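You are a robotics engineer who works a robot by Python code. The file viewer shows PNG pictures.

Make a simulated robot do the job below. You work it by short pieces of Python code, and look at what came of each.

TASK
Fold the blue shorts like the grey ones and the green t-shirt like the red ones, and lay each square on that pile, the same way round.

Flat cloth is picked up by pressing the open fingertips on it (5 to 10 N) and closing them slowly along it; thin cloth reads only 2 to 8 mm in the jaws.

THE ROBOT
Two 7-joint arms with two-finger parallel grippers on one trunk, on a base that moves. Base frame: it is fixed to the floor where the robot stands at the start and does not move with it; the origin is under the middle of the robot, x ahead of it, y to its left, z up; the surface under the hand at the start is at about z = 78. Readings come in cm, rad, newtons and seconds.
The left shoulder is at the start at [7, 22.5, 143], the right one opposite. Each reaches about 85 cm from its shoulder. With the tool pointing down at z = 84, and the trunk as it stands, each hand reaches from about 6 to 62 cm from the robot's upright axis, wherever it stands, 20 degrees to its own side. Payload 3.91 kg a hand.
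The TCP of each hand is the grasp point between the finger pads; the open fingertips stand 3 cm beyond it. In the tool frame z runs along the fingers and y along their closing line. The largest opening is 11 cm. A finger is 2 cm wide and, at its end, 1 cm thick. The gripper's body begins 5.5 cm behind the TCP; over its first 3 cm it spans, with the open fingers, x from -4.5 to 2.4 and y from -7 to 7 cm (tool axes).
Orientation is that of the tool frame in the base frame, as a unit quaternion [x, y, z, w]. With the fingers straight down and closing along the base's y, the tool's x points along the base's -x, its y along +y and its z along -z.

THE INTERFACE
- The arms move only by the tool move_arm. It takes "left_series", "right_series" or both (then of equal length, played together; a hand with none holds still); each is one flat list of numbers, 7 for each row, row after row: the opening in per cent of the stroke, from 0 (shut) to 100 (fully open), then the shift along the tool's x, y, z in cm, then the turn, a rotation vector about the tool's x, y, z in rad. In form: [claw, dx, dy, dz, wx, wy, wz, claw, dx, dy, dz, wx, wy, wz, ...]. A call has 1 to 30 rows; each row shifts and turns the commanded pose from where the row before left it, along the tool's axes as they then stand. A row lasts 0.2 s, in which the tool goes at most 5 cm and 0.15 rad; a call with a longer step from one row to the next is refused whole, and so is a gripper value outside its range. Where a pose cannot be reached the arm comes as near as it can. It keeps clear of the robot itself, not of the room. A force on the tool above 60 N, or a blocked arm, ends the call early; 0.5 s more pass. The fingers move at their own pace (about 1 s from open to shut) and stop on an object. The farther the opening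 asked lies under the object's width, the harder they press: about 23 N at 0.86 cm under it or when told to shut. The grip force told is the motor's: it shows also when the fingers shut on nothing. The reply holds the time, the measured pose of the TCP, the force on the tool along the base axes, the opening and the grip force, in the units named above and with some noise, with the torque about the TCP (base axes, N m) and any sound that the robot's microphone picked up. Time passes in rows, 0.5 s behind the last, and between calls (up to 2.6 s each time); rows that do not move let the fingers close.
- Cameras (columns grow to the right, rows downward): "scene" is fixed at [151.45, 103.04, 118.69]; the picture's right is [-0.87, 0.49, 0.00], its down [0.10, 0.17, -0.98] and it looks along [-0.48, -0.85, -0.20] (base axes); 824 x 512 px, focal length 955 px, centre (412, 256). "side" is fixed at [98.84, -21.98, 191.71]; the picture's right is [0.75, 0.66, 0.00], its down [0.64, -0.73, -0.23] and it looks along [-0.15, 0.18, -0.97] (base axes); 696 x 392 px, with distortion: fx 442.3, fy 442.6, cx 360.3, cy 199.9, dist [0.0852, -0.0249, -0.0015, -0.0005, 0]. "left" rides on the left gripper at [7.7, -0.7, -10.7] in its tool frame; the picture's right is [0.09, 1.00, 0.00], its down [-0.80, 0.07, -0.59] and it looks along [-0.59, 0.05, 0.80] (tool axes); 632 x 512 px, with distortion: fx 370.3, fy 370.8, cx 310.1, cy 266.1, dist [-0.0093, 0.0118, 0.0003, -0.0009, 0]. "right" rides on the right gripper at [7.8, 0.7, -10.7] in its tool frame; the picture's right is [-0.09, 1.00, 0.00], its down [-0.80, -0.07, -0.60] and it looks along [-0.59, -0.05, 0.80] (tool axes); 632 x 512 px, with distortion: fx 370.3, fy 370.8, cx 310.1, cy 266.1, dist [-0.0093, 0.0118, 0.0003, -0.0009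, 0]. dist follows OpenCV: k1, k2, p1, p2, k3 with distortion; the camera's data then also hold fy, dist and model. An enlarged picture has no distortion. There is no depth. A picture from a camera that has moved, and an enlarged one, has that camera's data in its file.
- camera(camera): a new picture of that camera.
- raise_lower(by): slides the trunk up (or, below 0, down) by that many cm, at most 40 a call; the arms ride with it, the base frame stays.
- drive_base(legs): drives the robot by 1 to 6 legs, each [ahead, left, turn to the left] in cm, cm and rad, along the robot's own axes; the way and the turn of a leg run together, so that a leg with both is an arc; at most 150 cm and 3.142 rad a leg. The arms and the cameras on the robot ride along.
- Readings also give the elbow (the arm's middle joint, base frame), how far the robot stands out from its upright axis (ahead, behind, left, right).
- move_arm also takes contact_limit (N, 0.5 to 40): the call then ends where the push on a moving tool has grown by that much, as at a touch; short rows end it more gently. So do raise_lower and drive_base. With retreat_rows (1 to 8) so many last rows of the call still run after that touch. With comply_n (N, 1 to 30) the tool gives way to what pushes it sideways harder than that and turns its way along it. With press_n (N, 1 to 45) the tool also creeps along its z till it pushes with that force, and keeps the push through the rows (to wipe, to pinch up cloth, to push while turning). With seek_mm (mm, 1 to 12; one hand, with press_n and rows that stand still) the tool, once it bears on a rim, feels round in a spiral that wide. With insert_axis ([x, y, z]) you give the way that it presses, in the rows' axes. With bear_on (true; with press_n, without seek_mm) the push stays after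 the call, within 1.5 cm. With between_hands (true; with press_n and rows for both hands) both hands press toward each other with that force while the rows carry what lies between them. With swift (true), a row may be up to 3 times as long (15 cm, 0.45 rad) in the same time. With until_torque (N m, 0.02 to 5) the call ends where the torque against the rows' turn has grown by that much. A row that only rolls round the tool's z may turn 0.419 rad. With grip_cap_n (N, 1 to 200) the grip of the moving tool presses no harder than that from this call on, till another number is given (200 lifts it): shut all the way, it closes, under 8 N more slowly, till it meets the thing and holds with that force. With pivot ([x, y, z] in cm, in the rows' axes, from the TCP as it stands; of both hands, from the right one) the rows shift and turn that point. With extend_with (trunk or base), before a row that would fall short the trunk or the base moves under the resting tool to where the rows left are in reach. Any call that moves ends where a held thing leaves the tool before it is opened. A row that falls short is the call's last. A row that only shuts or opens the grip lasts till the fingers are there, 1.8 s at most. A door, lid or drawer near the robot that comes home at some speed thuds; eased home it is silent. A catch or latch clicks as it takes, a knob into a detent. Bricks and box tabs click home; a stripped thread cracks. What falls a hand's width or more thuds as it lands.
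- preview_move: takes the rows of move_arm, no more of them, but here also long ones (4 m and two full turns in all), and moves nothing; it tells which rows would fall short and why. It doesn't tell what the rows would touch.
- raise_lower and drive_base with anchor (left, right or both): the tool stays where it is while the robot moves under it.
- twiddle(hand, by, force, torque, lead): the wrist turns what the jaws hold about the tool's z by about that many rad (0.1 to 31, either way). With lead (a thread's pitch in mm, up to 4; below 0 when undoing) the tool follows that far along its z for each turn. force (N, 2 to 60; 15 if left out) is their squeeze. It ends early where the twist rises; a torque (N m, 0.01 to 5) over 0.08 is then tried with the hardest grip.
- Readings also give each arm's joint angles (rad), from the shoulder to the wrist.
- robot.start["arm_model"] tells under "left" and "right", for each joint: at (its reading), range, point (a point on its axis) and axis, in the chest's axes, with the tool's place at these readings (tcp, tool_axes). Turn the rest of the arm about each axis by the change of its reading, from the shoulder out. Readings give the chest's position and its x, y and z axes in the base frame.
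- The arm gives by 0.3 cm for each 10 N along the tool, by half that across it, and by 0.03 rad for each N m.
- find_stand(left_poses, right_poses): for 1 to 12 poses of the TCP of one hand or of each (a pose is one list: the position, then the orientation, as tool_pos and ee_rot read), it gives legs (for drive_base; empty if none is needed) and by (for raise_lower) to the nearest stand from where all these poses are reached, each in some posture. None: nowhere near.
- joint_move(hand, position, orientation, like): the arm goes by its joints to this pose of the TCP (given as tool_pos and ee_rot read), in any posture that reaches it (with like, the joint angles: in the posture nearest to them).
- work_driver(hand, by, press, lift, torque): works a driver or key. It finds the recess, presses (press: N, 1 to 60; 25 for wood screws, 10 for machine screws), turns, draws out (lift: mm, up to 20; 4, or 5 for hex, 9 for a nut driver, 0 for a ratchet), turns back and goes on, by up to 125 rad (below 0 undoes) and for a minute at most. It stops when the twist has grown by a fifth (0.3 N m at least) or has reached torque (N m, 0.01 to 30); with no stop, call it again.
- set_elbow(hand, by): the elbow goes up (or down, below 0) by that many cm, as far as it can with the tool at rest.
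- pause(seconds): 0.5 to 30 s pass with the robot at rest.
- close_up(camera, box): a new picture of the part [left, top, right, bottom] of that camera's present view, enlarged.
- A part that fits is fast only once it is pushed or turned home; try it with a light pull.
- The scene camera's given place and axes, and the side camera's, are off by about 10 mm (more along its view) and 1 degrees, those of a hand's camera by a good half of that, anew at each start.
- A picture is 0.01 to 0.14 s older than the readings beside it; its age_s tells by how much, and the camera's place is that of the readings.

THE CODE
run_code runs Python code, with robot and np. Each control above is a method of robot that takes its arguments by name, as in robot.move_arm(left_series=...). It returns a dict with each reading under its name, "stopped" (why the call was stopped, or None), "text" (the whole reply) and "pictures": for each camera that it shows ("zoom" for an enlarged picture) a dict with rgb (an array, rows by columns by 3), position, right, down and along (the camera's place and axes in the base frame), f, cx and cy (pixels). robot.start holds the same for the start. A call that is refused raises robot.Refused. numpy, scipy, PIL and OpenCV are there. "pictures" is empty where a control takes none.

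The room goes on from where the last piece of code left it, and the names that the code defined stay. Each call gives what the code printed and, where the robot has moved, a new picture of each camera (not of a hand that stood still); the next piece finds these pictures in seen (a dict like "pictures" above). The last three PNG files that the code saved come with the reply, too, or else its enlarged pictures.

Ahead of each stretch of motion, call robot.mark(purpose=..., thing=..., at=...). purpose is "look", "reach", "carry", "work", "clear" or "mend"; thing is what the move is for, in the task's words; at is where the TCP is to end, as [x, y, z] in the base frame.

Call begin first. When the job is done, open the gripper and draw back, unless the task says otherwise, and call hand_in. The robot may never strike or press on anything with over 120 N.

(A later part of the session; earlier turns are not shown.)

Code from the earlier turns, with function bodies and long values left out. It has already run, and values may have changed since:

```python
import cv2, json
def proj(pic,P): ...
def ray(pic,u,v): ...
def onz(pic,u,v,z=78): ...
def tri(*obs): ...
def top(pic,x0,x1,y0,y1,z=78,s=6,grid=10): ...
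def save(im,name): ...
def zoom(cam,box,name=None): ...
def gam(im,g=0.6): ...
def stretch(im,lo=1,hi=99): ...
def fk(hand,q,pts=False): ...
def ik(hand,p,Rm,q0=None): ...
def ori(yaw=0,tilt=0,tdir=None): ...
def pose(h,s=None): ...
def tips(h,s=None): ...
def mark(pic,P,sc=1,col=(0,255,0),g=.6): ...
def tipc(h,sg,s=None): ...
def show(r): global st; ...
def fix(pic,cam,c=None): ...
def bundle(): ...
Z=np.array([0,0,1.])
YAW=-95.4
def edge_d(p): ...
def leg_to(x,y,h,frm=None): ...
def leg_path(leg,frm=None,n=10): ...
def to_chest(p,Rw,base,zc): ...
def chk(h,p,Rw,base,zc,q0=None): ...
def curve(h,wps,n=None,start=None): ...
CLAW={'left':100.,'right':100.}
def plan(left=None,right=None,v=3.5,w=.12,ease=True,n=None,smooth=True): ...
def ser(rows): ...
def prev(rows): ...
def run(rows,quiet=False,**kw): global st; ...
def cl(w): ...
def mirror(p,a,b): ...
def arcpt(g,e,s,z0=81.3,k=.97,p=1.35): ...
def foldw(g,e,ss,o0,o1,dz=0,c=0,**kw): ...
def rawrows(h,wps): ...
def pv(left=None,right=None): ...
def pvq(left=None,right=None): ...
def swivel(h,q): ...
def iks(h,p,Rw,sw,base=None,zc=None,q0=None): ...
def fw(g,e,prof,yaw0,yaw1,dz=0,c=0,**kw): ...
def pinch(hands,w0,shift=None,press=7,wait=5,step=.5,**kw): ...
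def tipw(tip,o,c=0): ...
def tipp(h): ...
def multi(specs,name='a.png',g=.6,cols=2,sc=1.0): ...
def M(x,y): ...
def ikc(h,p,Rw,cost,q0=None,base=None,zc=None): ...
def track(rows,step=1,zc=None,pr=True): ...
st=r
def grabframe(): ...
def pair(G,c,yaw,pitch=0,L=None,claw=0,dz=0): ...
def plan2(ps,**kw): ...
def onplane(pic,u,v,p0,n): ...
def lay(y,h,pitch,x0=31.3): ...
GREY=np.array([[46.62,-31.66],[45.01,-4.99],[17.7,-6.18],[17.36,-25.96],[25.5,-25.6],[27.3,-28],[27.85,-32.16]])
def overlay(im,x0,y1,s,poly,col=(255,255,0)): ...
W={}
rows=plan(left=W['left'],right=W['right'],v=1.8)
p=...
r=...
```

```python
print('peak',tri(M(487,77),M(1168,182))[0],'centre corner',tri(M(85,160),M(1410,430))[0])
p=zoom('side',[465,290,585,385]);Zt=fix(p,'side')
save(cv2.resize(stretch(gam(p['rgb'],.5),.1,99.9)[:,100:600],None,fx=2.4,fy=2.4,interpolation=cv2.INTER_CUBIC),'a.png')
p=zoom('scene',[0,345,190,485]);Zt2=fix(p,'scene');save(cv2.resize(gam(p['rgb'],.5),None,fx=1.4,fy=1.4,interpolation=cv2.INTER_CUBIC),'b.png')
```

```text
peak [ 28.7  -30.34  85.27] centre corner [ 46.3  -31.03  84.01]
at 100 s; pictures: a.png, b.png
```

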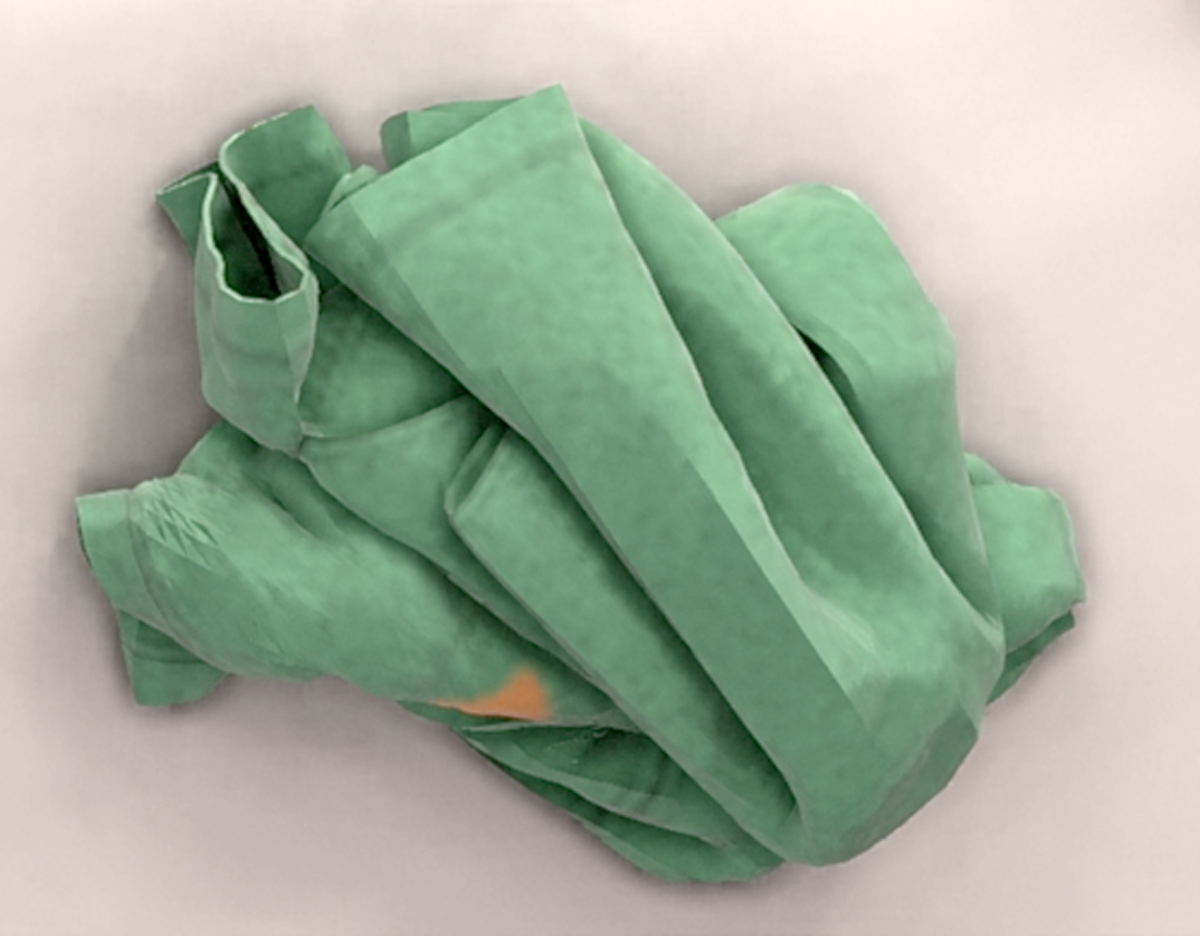

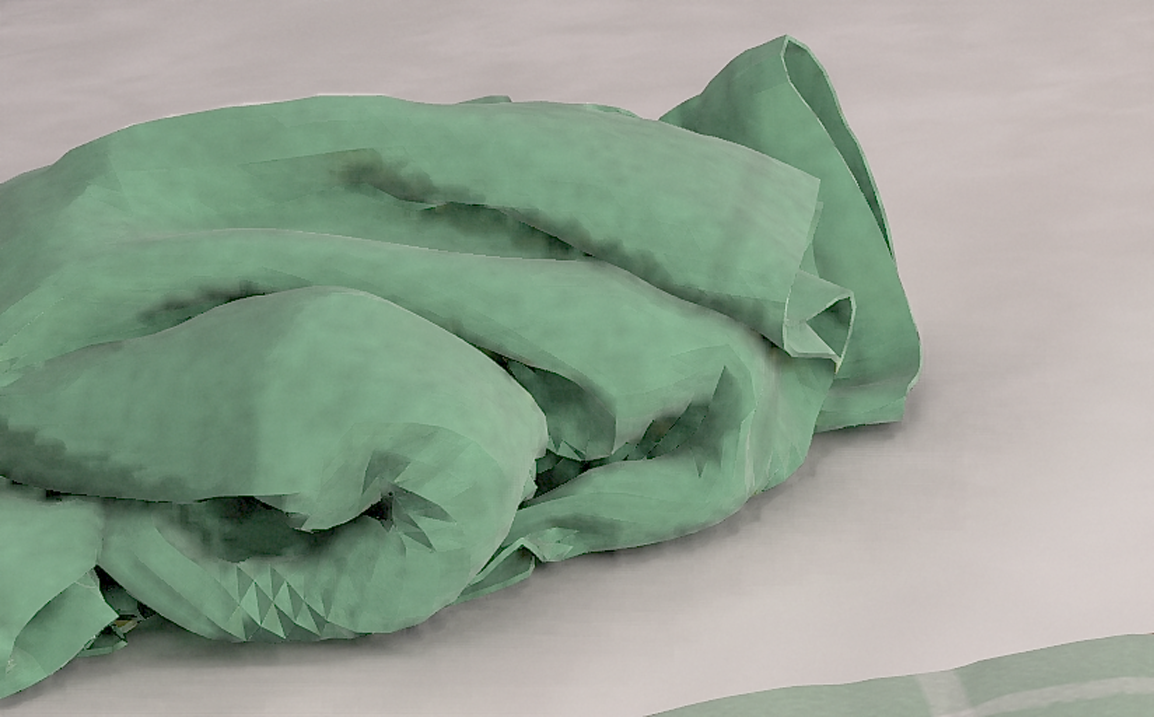

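```python
def Zs(x,y): return (Zt,x/2.4+100,y/2.4)
def Zc(x,y): return (Zt2,x/1.4,y/1.4)
print('cuff top',tri(Zs(262,297),Zc(787,38)))
print('flange near',tri(Zs(312,107),Zc(903,420)),onz(*Zs(160,190),78.5),onz(*Zs(312,107),78.5))
print('armpit',tri(Zs(300,450),Zc(660,120)))
print('hem',tri(Zs(560,86),Zc(785,335)),tri(Zs(305,243),Zc(820,180)))
robot.mark(purpose='reach',thing='green t-shirt',at=[122,-2,84])
lg=leg_to(78.5,39.5,np.radians(YAW));print(lg);print(leg_path(lg,n=4))
r=show(robot.drive_base(legs=[lg]))
```

```text
cuff top (array([123.44,  -4.07,  85.88]), [np.float64(0.15425203294183715), np.float64(0.15425203294184617)])
flange near (array([123.1 ,   1.66,  78.54]), [np.float64(0.008460280831320518), np.float64(0.00846028083133523)]) [121.51  -2.47  78.5 ] [123.11   1.66  78.5 ]
armpit (array([126.34,  -5.83,  83.99]), [np.float64(0.19376868353271645), np.float64(0.19376868353269236)])
hem (array([126.48,   5.29,  82.33]), [np.float64(0.018551973723586787), np.float64(0.01855197372357667)]) (array([123.78,  -1.88,  83.21]), [np.float64(0.13978197644250434), np.float64(0.13978197644249957)])
[1.4485615011436292, 48.69987895027317, -0.13904410640259046]
[[42.07 42.12 -1.56 12.17]
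 [54.24 41.67 -1.6  12.86]
 [66.39 40.8  -1.63 13.14]
 [78.5  39.5  -1.67 12.99]]
t 103.6 stopped None base [76.35, 39.22, -1.667] chest z 143.98
  left [83.17 -2.43 95.57] z [-0.4  -0.61 -0.68] y [-0.07 -0.72  0.69] F [-1.   1.  -2.5] w 3.88 g 0.1 elb [116.6, 31.5, 120.3]
  right [62.15 -0.27 95.67] z [-0.25 -0.65 -0.72] y [-0.07 -0.73  0.68] F [-1.5  0.4 -0.6] w 3.88 g 0.1 elb [47.2, 37.8, 114.8]
  >> stops so far: 2
at 104 s; pictures: scene, right, left, side
```

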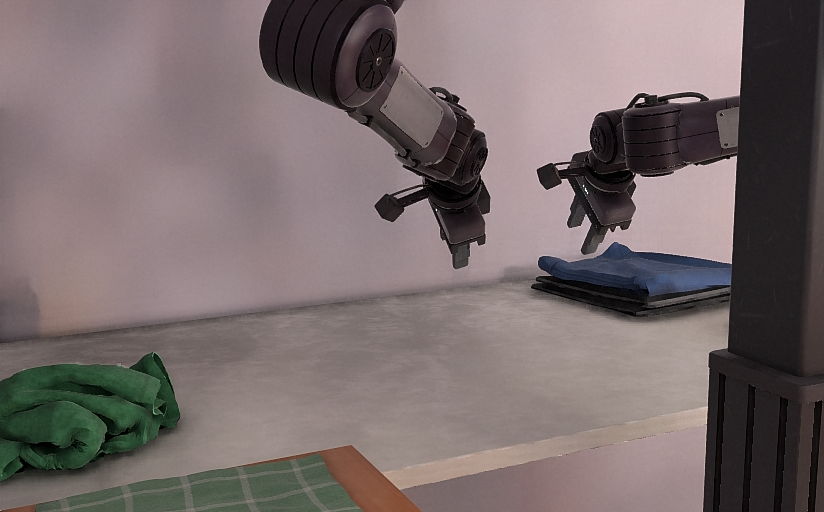

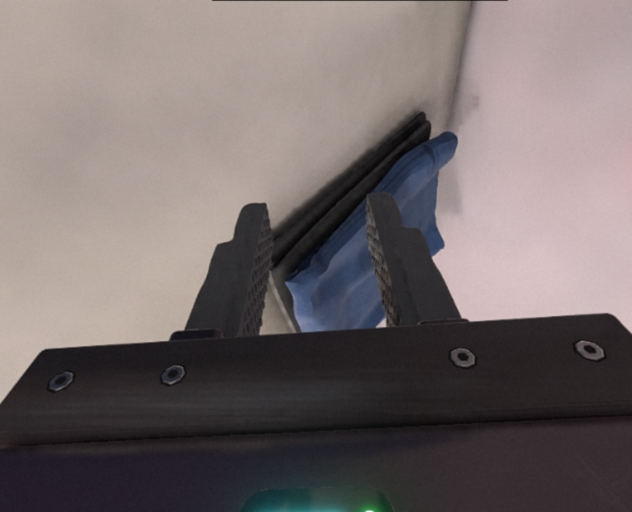

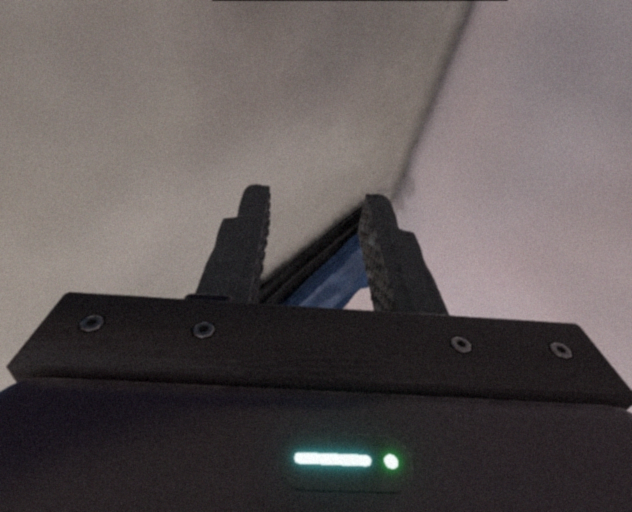

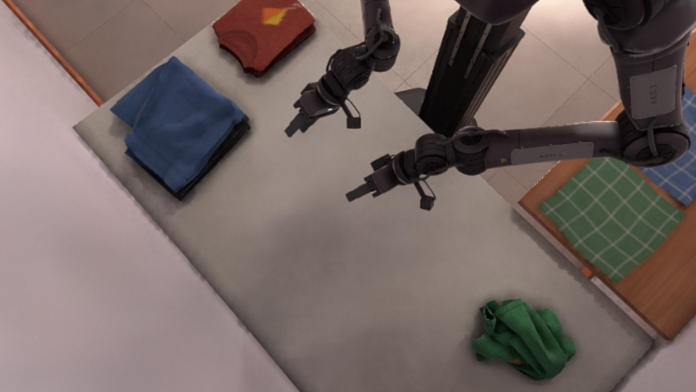

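```python
oA=ori(-21,10,-21)
L=[tipw([100,-3,96],ori(-110,22,-80),cl(6)),tipw([112,-1,95],ori(-55,14,-45),cl(7)),tipw([118.5,0,92],oA,cl(7))]
rows=plan(left=L,v=3.5,w=.13)
track(rows,3);r=prev(rows)
```

```text
left q4 [1.92 2.   2.06 2.09 2.07 2.05 2.   1.92 1.78] 
  q5 [ 0.05  0.09  0.03 -0.12 -0.19 -0.08  0.03  0.16  0.28] 
  q6 [-0.56 -0.73 -0.91 -1.09 -1.27 -1.34 -1.42 -1.48 -1.48] 
  q7 [-0.66 -0.44 -0.2  -0.03  0.04  0.15  0.26  0.39  0.53] 
  elbF [ 3.  1. -1. -4. -4. -4. -2.  0.  3.] elbL [41. 40. 39. 34. 28. 26. 24. 24. 24.] err 0.0 min elbow z 114.2
rows 26 | every row is in reach
at 104 s; pictures: scene, side
```

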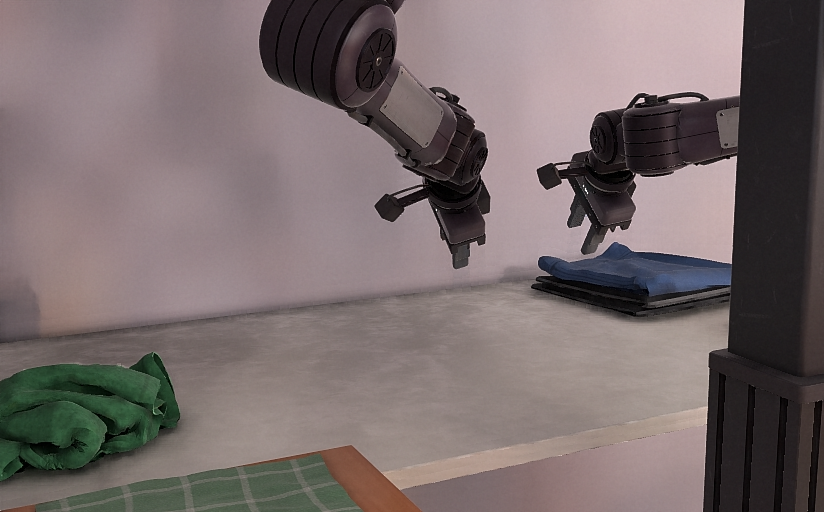

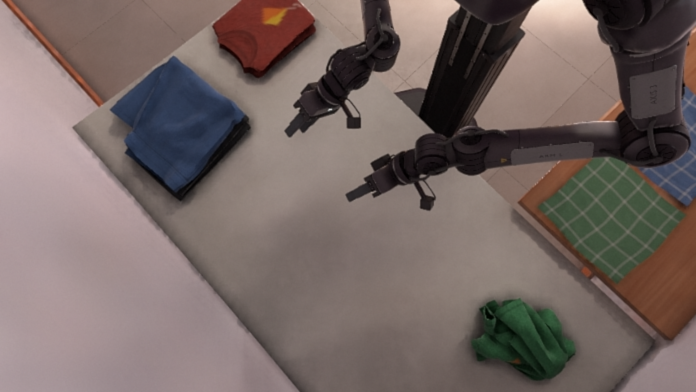

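```python
Rr=[tipw([60,-2,96],ori(-145,48,-100),cl(5)),tipw([60,-2,98],ori(-105,55,-88),cl(6)),tipw([61,-2,99],ori(-78,62,-78),cl(7))]
rows=plan(left=L,right=Rr,v=3.5,w=.13)
track({'right':rows['right']},3);r=prev(rows)
if 'every row' in r['text']: r=run(rows)
ps=multi([('left',[120,20,560,376])],sc=2,cols=1,g=.5)
```

```text
right q4 [1.74 1.78 1.83 1.87 1.91 1.94 1.97 1.98 1.98] 
  q5 [1.1  1.07 1.03 0.98 0.93 0.89 0.83 0.78 0.74] 
  q6 [-0.8  -0.81 -0.81 -0.82 -0.81 -0.75 -0.69 -0.59 -0.46] 
  q7 [1.53 1.43 1.33 1.24 1.14 1.02 0.9  0.77 0.62] 
  elbF [4. 5. 5. 6. 6. 7. 8. 8. 9.] elbL [29. 31. 33. 35. 37. 39. 41. 43. 44.] err 0.0 min elbow z 114.8
rows 26 | every row is in reach
t 109.1 stopped None base [76.36, 39.22, -1.667] chest z 144.02
  left [117.87   0.2   94.96] z [ 0.17 -0.06 -0.98] y [0.36 0.93 0.  ] F [-2.  -0.5  0.7] w 7.04 g 0.1 elb [100.0, 34.3, 114.3]
  right [ 60.34   0.54 100.35] z [ 0.18 -0.86 -0.47] y [ 0.98  0.21 -0.  ] F [-4.7 -0.2 -0.9] w 6.97 g 0.0 elb [31.1, 34.8, 123.9]
  >> left joints allow a turn about the tool's z of: [5.934, -2.967] | right joints allow a turn about the tool's z of: [3.142, -3.84] | stops so far: 2
at 109 s; pictures: scene, right, left, side, a.png
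```

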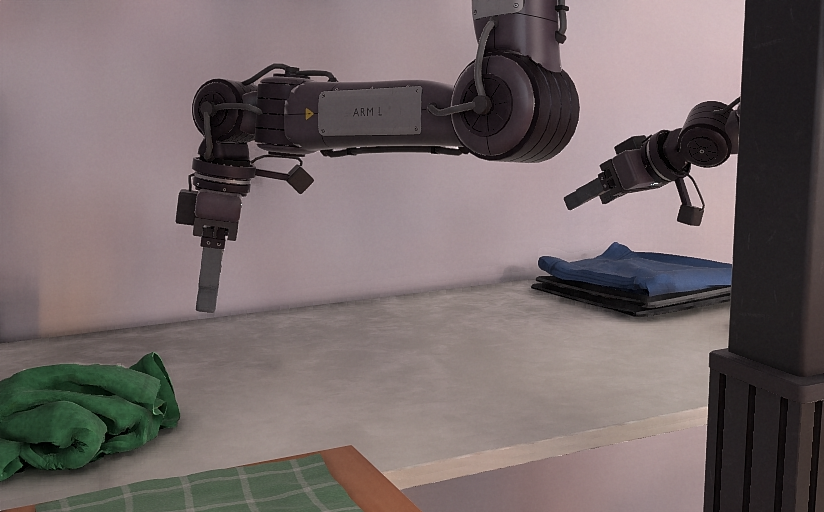

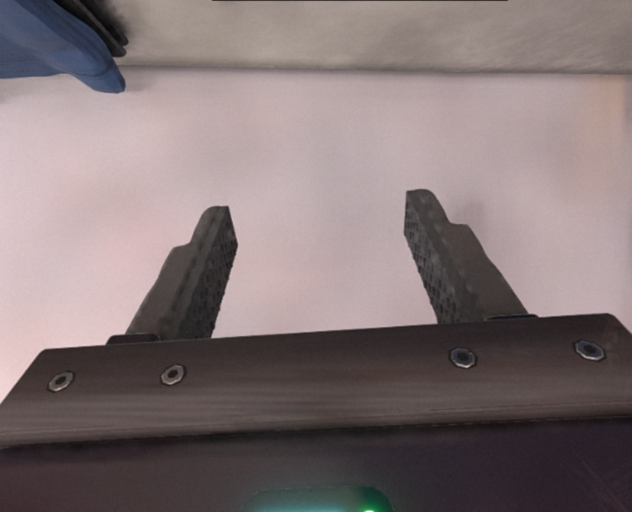

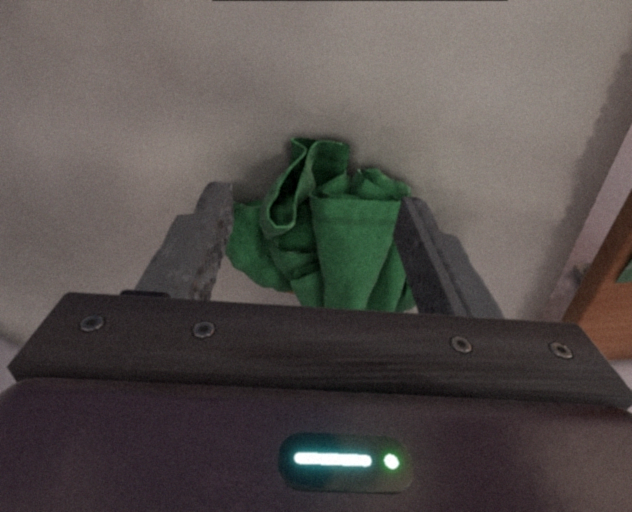

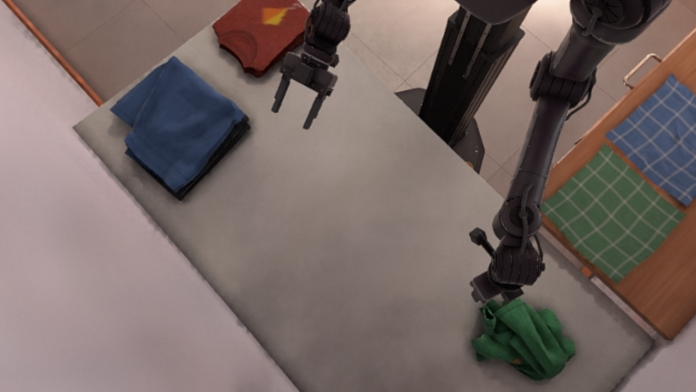

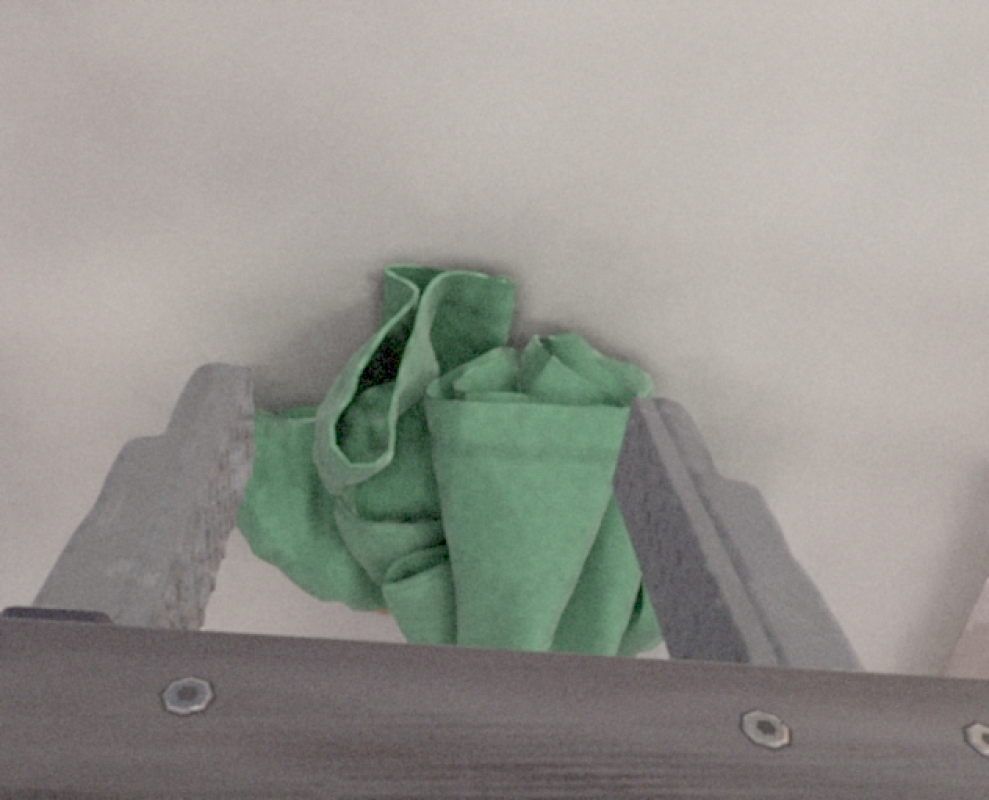

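```python
print(tri(M(388,268),Zs(160,190)),tri(M(515,282),Zs(312,107)),tri(M(345,465),Zs(262,297),Zc(787,38)),onz(*M(537,337),79.5))
oA2=ori(-21,35,-21);fw_=np.array([np.cos(np.radians(-21)),np.sin(np.radians(-21)),0])
gA=np.array([123.1,-1.3,0])
L=[tipw(gA-fw_*4+Z*84,ori(-21,28,-21),cl(5.5)),tipw(gA-fw_*.6+Z*79.7,oA2,cl(5.2))]
rows=plan(left=L,v=2.2,w=.1)
track(rows,3);r=prev(rows)
if 'every row' in r['text']: r=run(rows)
```

```text
(array([121.37,  -2.58,  78.98]), [np.float64(0.04469742928181753), np.float64(0.044697429281802356)]) (array([122.89,   1.44,  79.21]), [np.float64(0.10388925050431866), np.float64(0.10388925050428469)]) (array([123.44,  -4.17,  85.94]), [np.float64(0.14521064747029447), np.float64(0.21201075780840672), np.float64(0.13891847803347307)]) [124.89   1.7   79.5 ]
left q4 [1.75 1.58 1.31] 
  q5 [0.27 0.47 0.55] 
  q6 [-1.42 -1.09 -0.84] 
  q7 [0.63 0.73 0.8 ] 
  elbF [ 2. -0.  2.] elbL [25. 27. 28.] err 0.0 min elbow z 114.4
rows 8 | every row is in reach
t 111.1 stopped None base [76.36, 39.22, -1.667] chest z 144.02
  left [120.97  -0.44  82.2 ] z [ 0.53 -0.21 -0.82] y [ 0.36  0.93 -0.  ] F [-1.8 -0.5 -2.1] w 5.33 g 0.1 elb [104.4, 33.8, 114.9]
  right [ 60.4    0.58 100.41] z [ 0.19 -0.86 -0.47] y [ 0.98  0.21 -0.  ] F [-4.9  0.5 -0.4] w 6.97 g 0.1 elb [31.1, 34.9, 123.9]
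  >> left joints allow a turn about the tool's z of: [6.283, -1.396] | stops so far: 2
at 111 s; pictures: scene, left, side
```

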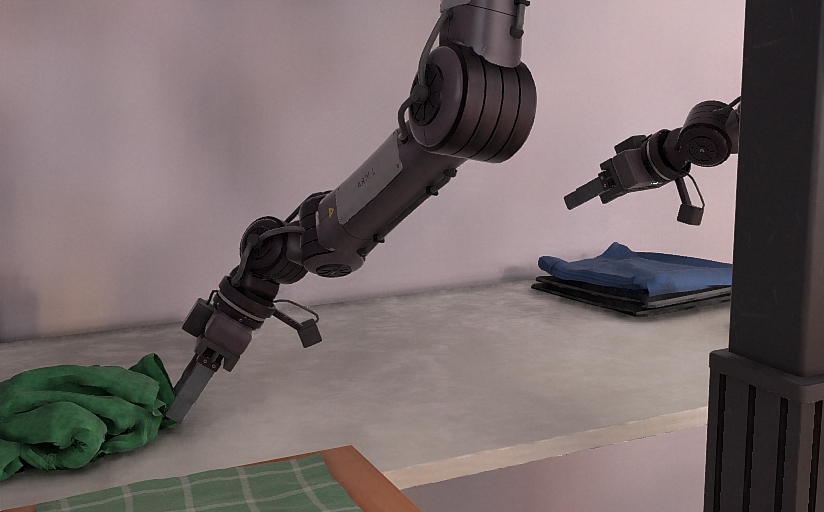

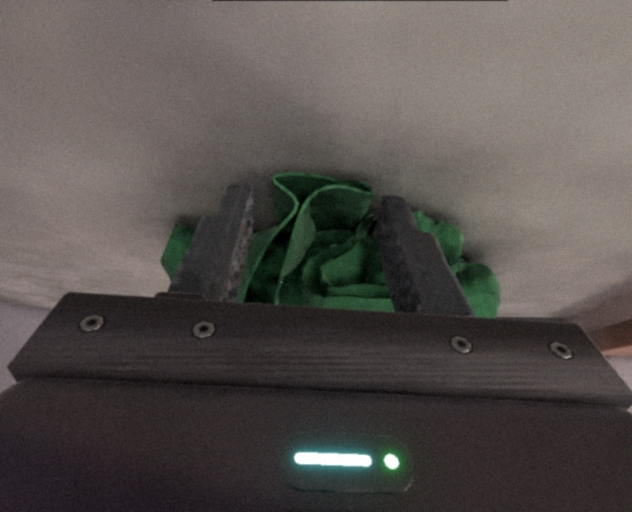

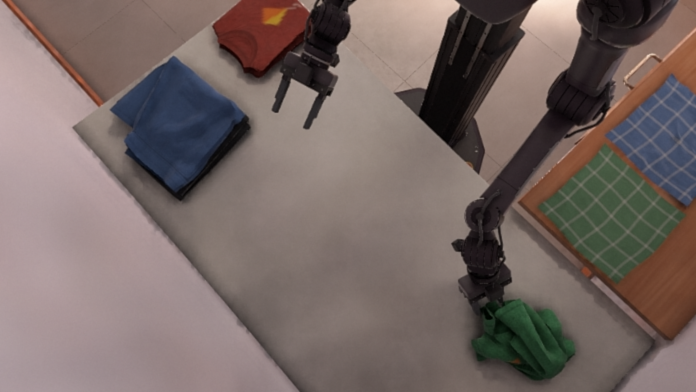

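```python
r=pinch(['left'],{'left':5.2},{'left':fw_*.5-Z*.4},press=5,wait=3,step=.65)
robot.mark(purpose='carry',thing='green t-shirt',at=[80,-17,138])
t0=tipp('left')
L=[tipw(t0+[-1.5,0,7],ori(-22,36,-22),0)]
rows=plan(left=L,v=2.5);r=run(rows)
```

```text
t 115.3 stopped None base [76.36, 39.22, -1.667] chest z 144.03
  left [121.83  -0.86  81.03] z [ 0.53 -0.2  -0.82] y [0.36 0.93 0.  ] F [-2.7  1.2  5.1] w 0.4 g 22.8 elb [104.4, 32.5, 114.7]
  right [ 60.28   0.65 100.41] z [ 0.18 -0.86 -0.47] y [ 0.98  0.21 -0.  ] F [-4.8  0.7 -0.4] w 6.97 g 0.1 elb [31.1, 34.8, 123.9]
  >> left joints allow a turn about the tool's z of: [6.283, -1.571] | stops so far: 2
t 117.1 stopped None base [76.36, 39.22, -1.667] chest z 144.02
  left [120.54  -0.89  87.74] z [ 0.54 -0.22 -0.81] y [ 0.37  0.93 -0.  ] F [-1.9 -1.1 -1.6] w 0.4 g 23.0 elb [105.3, 35.7, 115.4]
  right [ 60.38   0.58 100.41] z [ 0.18 -0.86 -0.47] y [ 0.98  0.21 -0.  ] F [-2.7  1.3 -0.8] w 6.97 g 0.0 elb [31.1, 34.9, 123.9]
  >> left joints allow a turn about the tool's z of: [6.283, -1.222] | stops so far: 2
at 117 s; pictures: scene, left, side
```

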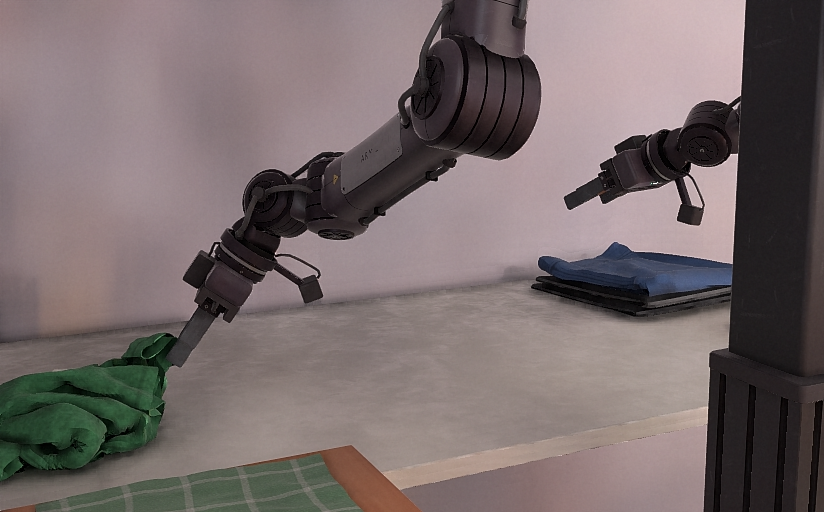

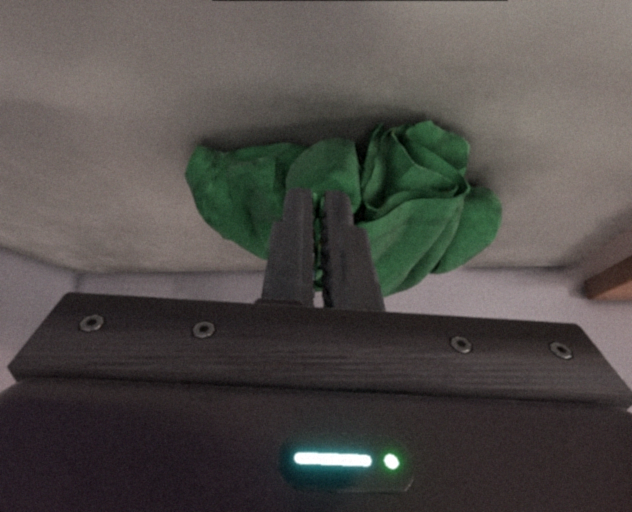

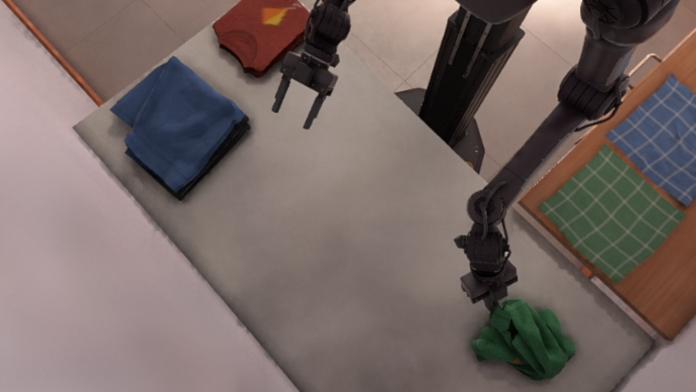

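```python
L=[tipw([122,-6,100],ori(-38,44),0),tipw([116,-15,119],ori(-62,60),0),tipw([101,-21,134],ori(-88,72),0),tipw([84,-20,139],ori(-108,76),0)]
rows=plan(left=L,v=3.8,w=.12)
track(rows,3);r=prev(rows)
if 'every row' in r['text']:
    r=run(rows)
```

```text
left q4 [1.55 1.86 2.07 2.2  2.28 2.3  2.32 2.3 ] 
  q5 [ 0.66  0.69  0.59  0.42  0.04 -0.24 -0.43 -0.42] 
  q6 [-0.95 -1.06 -1.08 -1.1  -1.13 -1.18 -1.23 -1.22] 
  q7 [0.68 0.53 0.44 0.38 0.35 0.29 0.26 0.28] 
  elbF [ 0. -2. -2.  0.  5. 12. 15. 16.] elbL [30. 34. 36. 36. 32. 27. 21. 20.] err 0.0 min elbow z 114.7
rows 22 | every row is in reach
t 122.4 stopped None base [76.36, 39.22, -1.667] chest z 144.03
  left [ 84.75 -16.92 139.65] z [-0.3  -0.92 -0.24] y [ 0.95 -0.31  0.  ] F [-0.4 -1.6 -4.3] w 0.37 g 22.6 elb [95.0, 21.0, 115.5]
  right [ 60.33   0.59 100.4 ] z [ 0.18 -0.86 -0.47] y [ 0.98  0.21 -0.  ] F [-3.9  1.5 -0.6] w 6.97 g 0.0 elb [31.1, 34.9, 123.9]
  >> left joints allow a turn about the tool's z of: [4.887, -0.349] | stops so far: 2
at 123 s; pictures: scene, left, side
```

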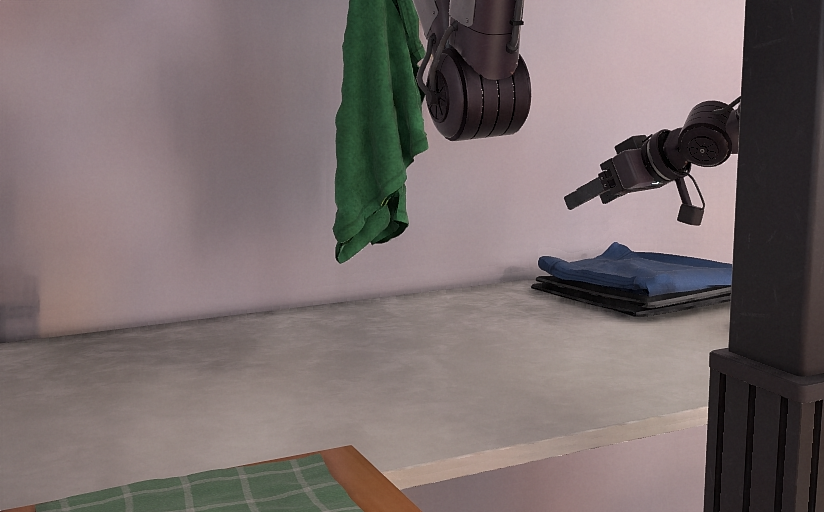

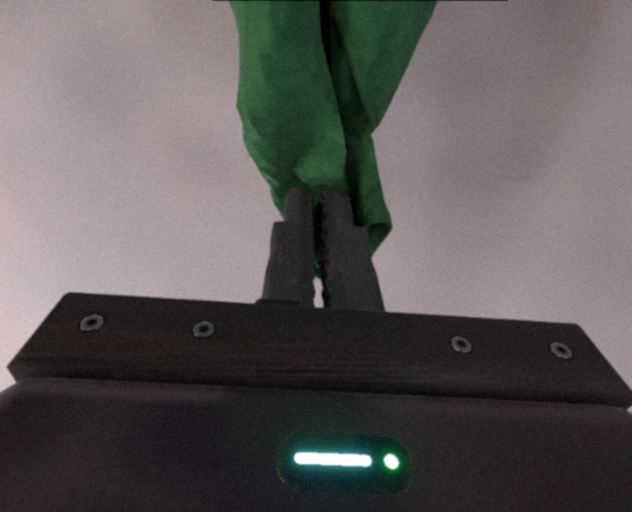

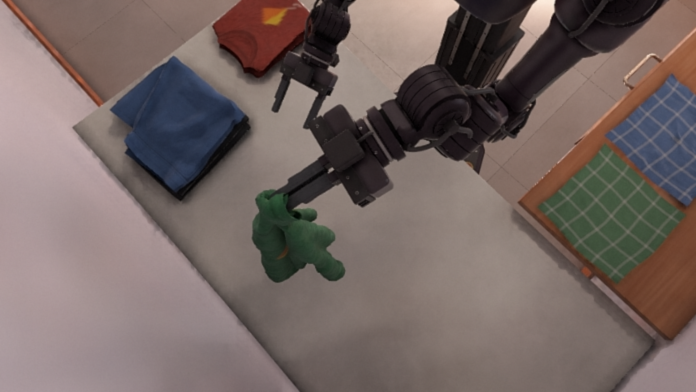

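```python
ps=multi([('scene',[270,0,490,280]),('scene',[320,130,450,275]),('side',[235,175,365,295]),('right',None)],sc=1.5,g=.5)
```

```text
at 126 s; pictures: none, as the robot has not moved
```

View /workdir/runs/start0/a.png

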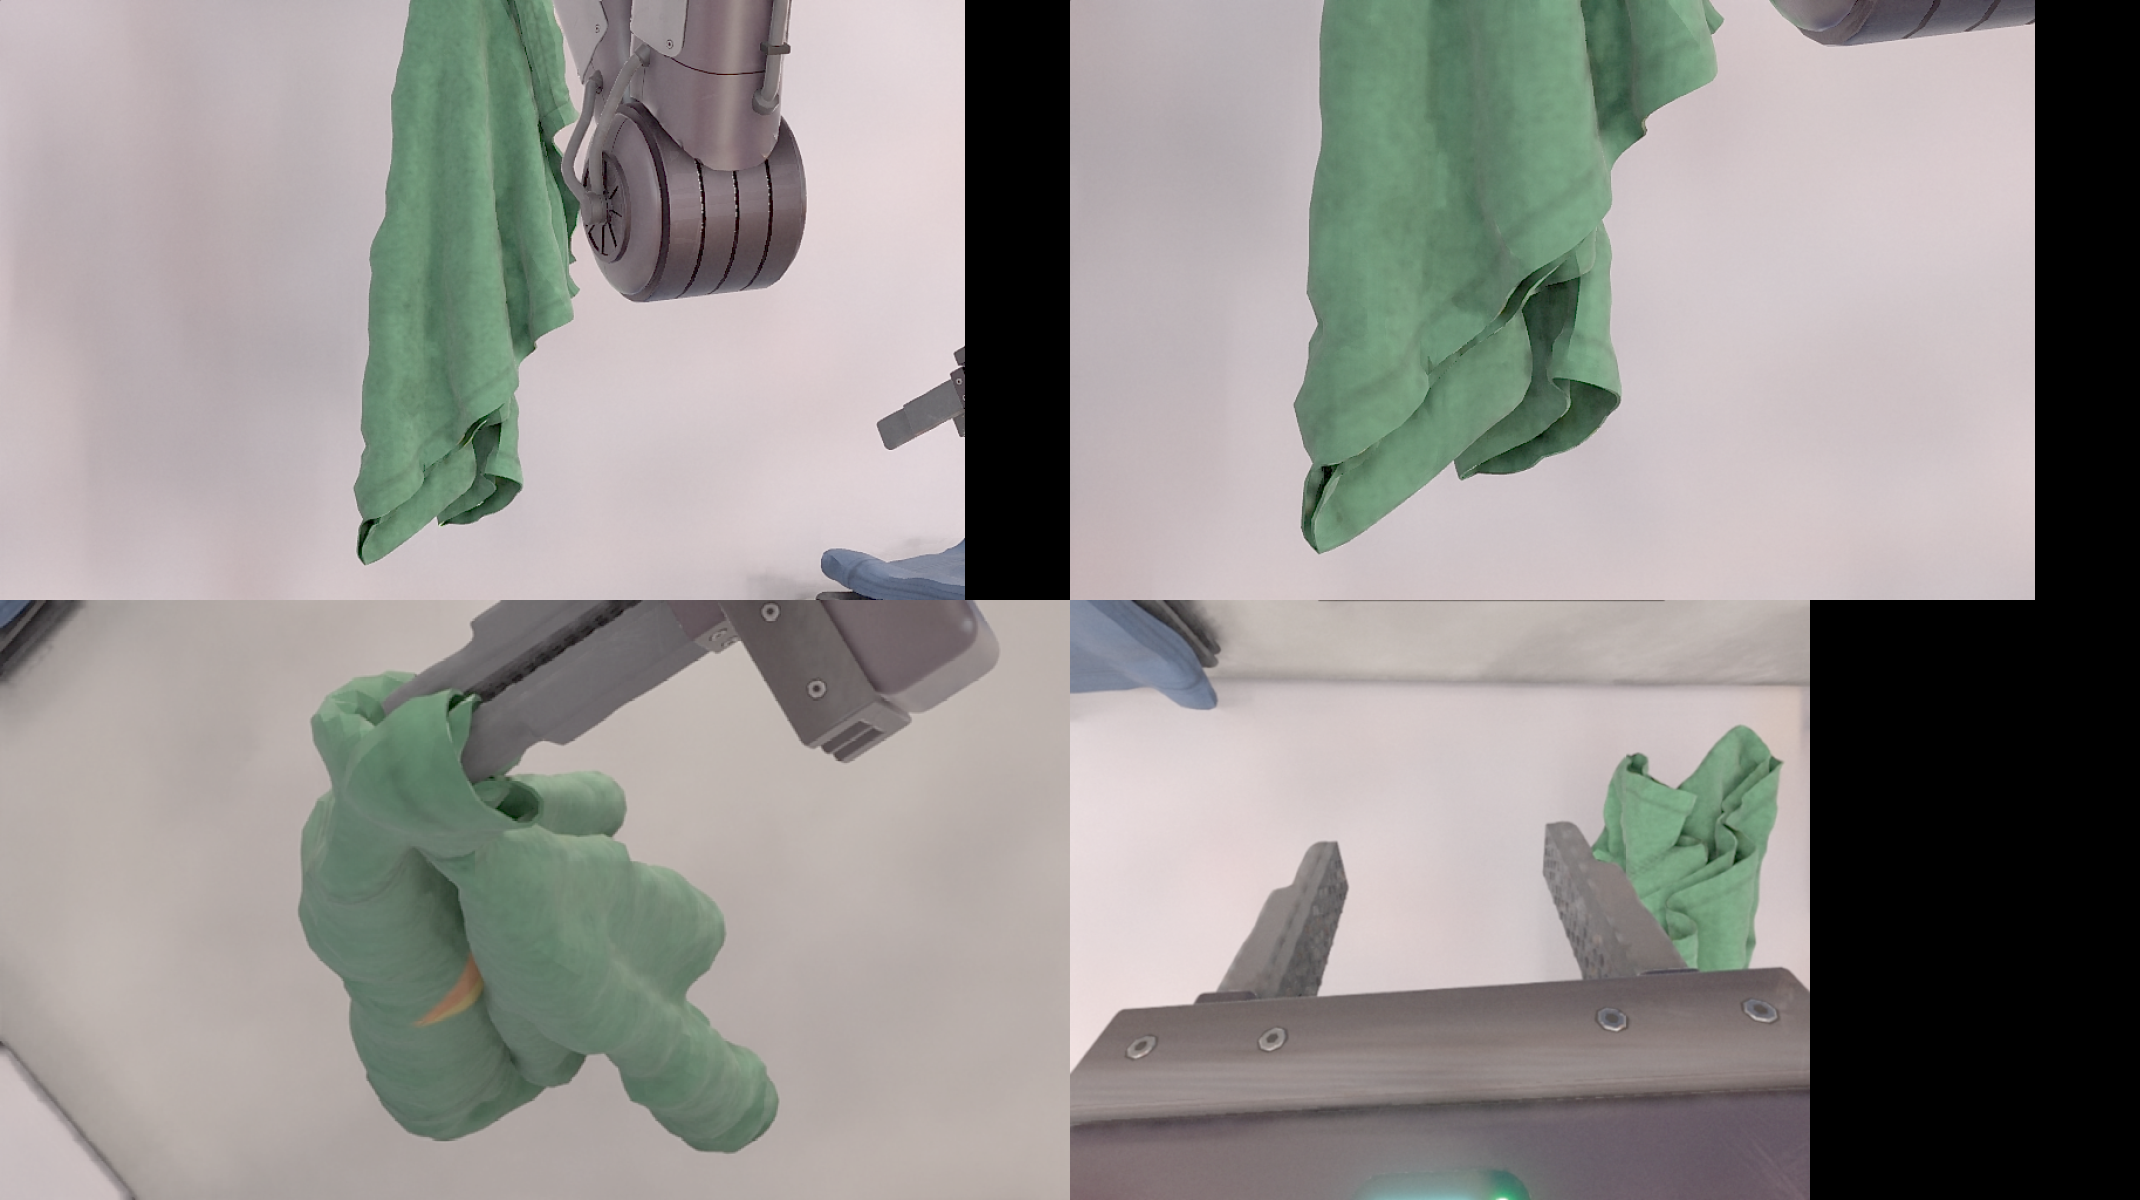

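```python
ps=multi([('right',[425,95,625,335]),('scene',[345,160,445,260])],sc=2,g=.55)
print('ok')
```

```text
ok
at 126 s; pictures: none, as the robot has not moved
```

View /workdir/runs/start0/a.png

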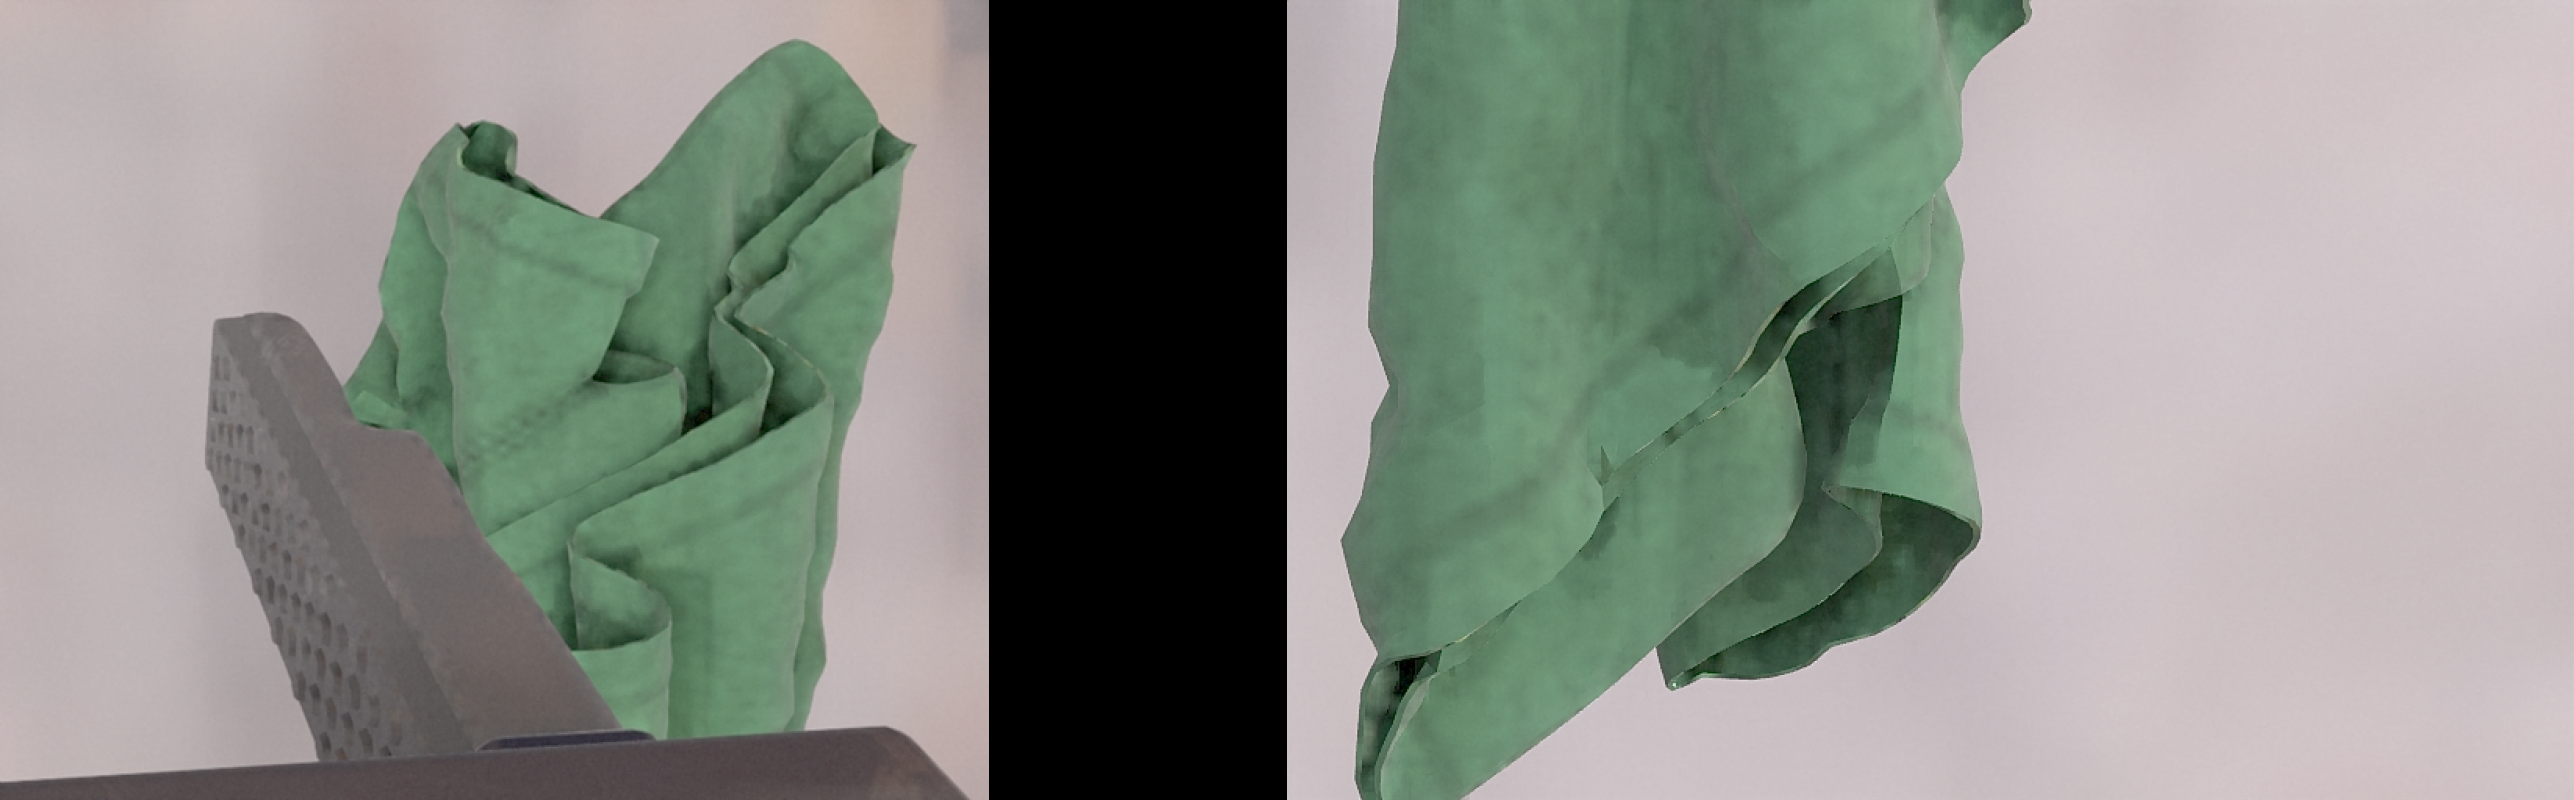

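```python
print('under',tri(M(657,240),M(1825,488)))
print('bend',tri(M(462,168),M(1980,525)))
for a in[(485,122),(460,125),(514,135)]: print('top',a,tri(M(*a),M(1672,688)))
print('hem',tri(M(797,40),M(1380,815-16)))
print(tipp('left'))
```

```text
under (array([ 85.28, -18.65,  96.02]), [np.float64(0.05371463003697336), np.float64(0.05371463003701416)])
bend (array([ 80.73, -20.87,  94.01]), [np.float64(0.528938002834657), np.float64(0.5289380028346646)])
top (485, 122) (array([ 84.92, -25.71,  91.19]), [np.float64(0.0975901334828484), np.float64(0.09759013348282693)])
top (460, 125) (array([ 84.53, -26.48,  91.07]), [np.float64(0.13200290563256858), np.float64(0.13200290563259068)])
top (514, 135) (array([ 85.38, -24.84,  91.59]), [np.float64(0.3127368218067938), np.float64(0.31273682180679896)])
hem (array([ 92.88, -21.97,  90.23]), [np.float64(0.2010388863325634), np.float64(0.20103888633254222)])
[ 83.84 -19.68 138.92]
at 126 s; pictures: none, as the robot has not moved
```

```python
robot.mark(purpose='reach',thing='green t-shirt',at=[80,-19,113])
L=[tipw([80,-19,151],ori(-114,84),0),tipw([73,-15,162],ori(-122,92),0)]
Rr=[tipw([66,-5,102],ori(-68,92),cl(7)),tipw([73.5,-9.5,105],ori(-58,122),cl(7))]
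rows=plan(left=L,right=Rr,v=2.5,w=.11)
track(rows,2);r=prev(rows)
```

```text
left q4 [2.3  2.29 2.26 2.19 2.12 2.08] 
  q5 [-0.51 -0.58 -0.6  -1.08 -1.45 -1.45] 
  q6 [-1.24 -1.31 -1.36 -1.38 -1.39 -1.38] 
  q7 [0.33 0.28 0.25 0.67 1.06 1.15] 
  elbF [17. 20. 22. 26. 30. 31.] elbL [19. 15. 13. 12. 12. 12.] err 0.1 min elbow z 116.1
right q4 [1.95 1.83 1.68 1.49 1.26 0.94] 
  q5 [0.75 0.82 0.88 0.93 0.98 1.  ] 
  q6 [-0.37 -0.12  0.13  0.36  0.6   0.93] 
  q7 [0.59 0.59 0.61 0.67 0.77 0.87] 
  elbF [ 9.  9.  9. 10. 11. 13.] elbL [44. 43. 41. 38. 33. 26.] err 0.0 min elbow z 114.7
rows 12 | every row is in reach
at 126 s; pictures: scene, side
```

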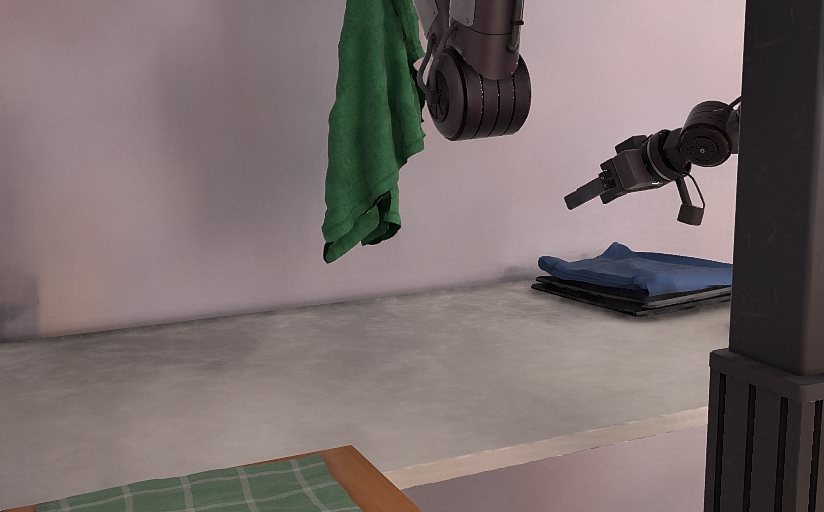

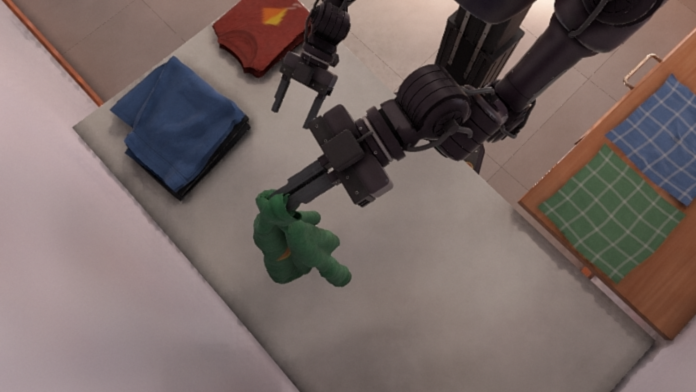

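```python
for hd,tl in[(-122,92),(-122,110),(-140,95),(-140,110),(-108,110)]:
    for sw in(15,35):
        p,o,_=tipw([74,-16,162],ori(hd,tl))
        q,e,el=iks('left',p,o,sw);print(hd,tl,sw,q,e,fk('left',q,True)[2][3])
print(st['left_joint angles'],swivel('left',st['left_joint angles']))
```

```text
-122 92 15 [ 1.09 -0.02 -0.07  2.06 -1.45 -1.16  1.51] 0.1 [ 34.31  21.81 -11.91]
-122 92 35 [ 1.17  0.21 -0.22  2.07 -1.36 -1.03  1.68] 0.0 [34.6  28.25 -9.66]
-122 110 15 [ 0.67  0.04 -0.29  2.22 -0.26 -0.87  0.49] 0.0 [ 26.91  23.22 -22.24]
-122 110 35 [ 0.8   0.35 -0.44  2.22 -0.19 -0.85  0.78] 0.0 [ 28.5   32.02 -18.4 ]
-140 95 15 [ 1.03  0.1   0.04  1.99 -1.35 -0.67  1.35] 0.0 [ 33.39  25.48 -13.55]
-140 95 35 [ 1.07  0.4  -0.18  2.03 -1.11 -0.51  1.49] 0.0 [ 32.02  33.93 -11.57]
-140 110 15 [ 0.75  0.12 -0.05  2.1  -0.84 -0.51  0.99] 0.0 [ 28.6   26.17 -20.27]
-140 110 35 [ 0.82  0.44 -0.25  2.12 -0.59 -0.42  1.17] 0.0 [ 27.98  34.98 -17.22]
-108 110 15 [ 0.72 -0.07 -0.62  2.19  0.67 -0.9  -0.31] 0.0 [ 27.65  19.4  -21.33]
-108 110 35 [ 0.89  0.21 -0.77  2.18  0.73 -0.99 -0.02] 0.0 [ 30.76  27.44 -17.35]
[0.248, -0.075, -0.023, 2.33, -0.482, -1.229, 0.347] -1.6380601379424578
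at 126 s; pictures: none, as the robot has not moved
```

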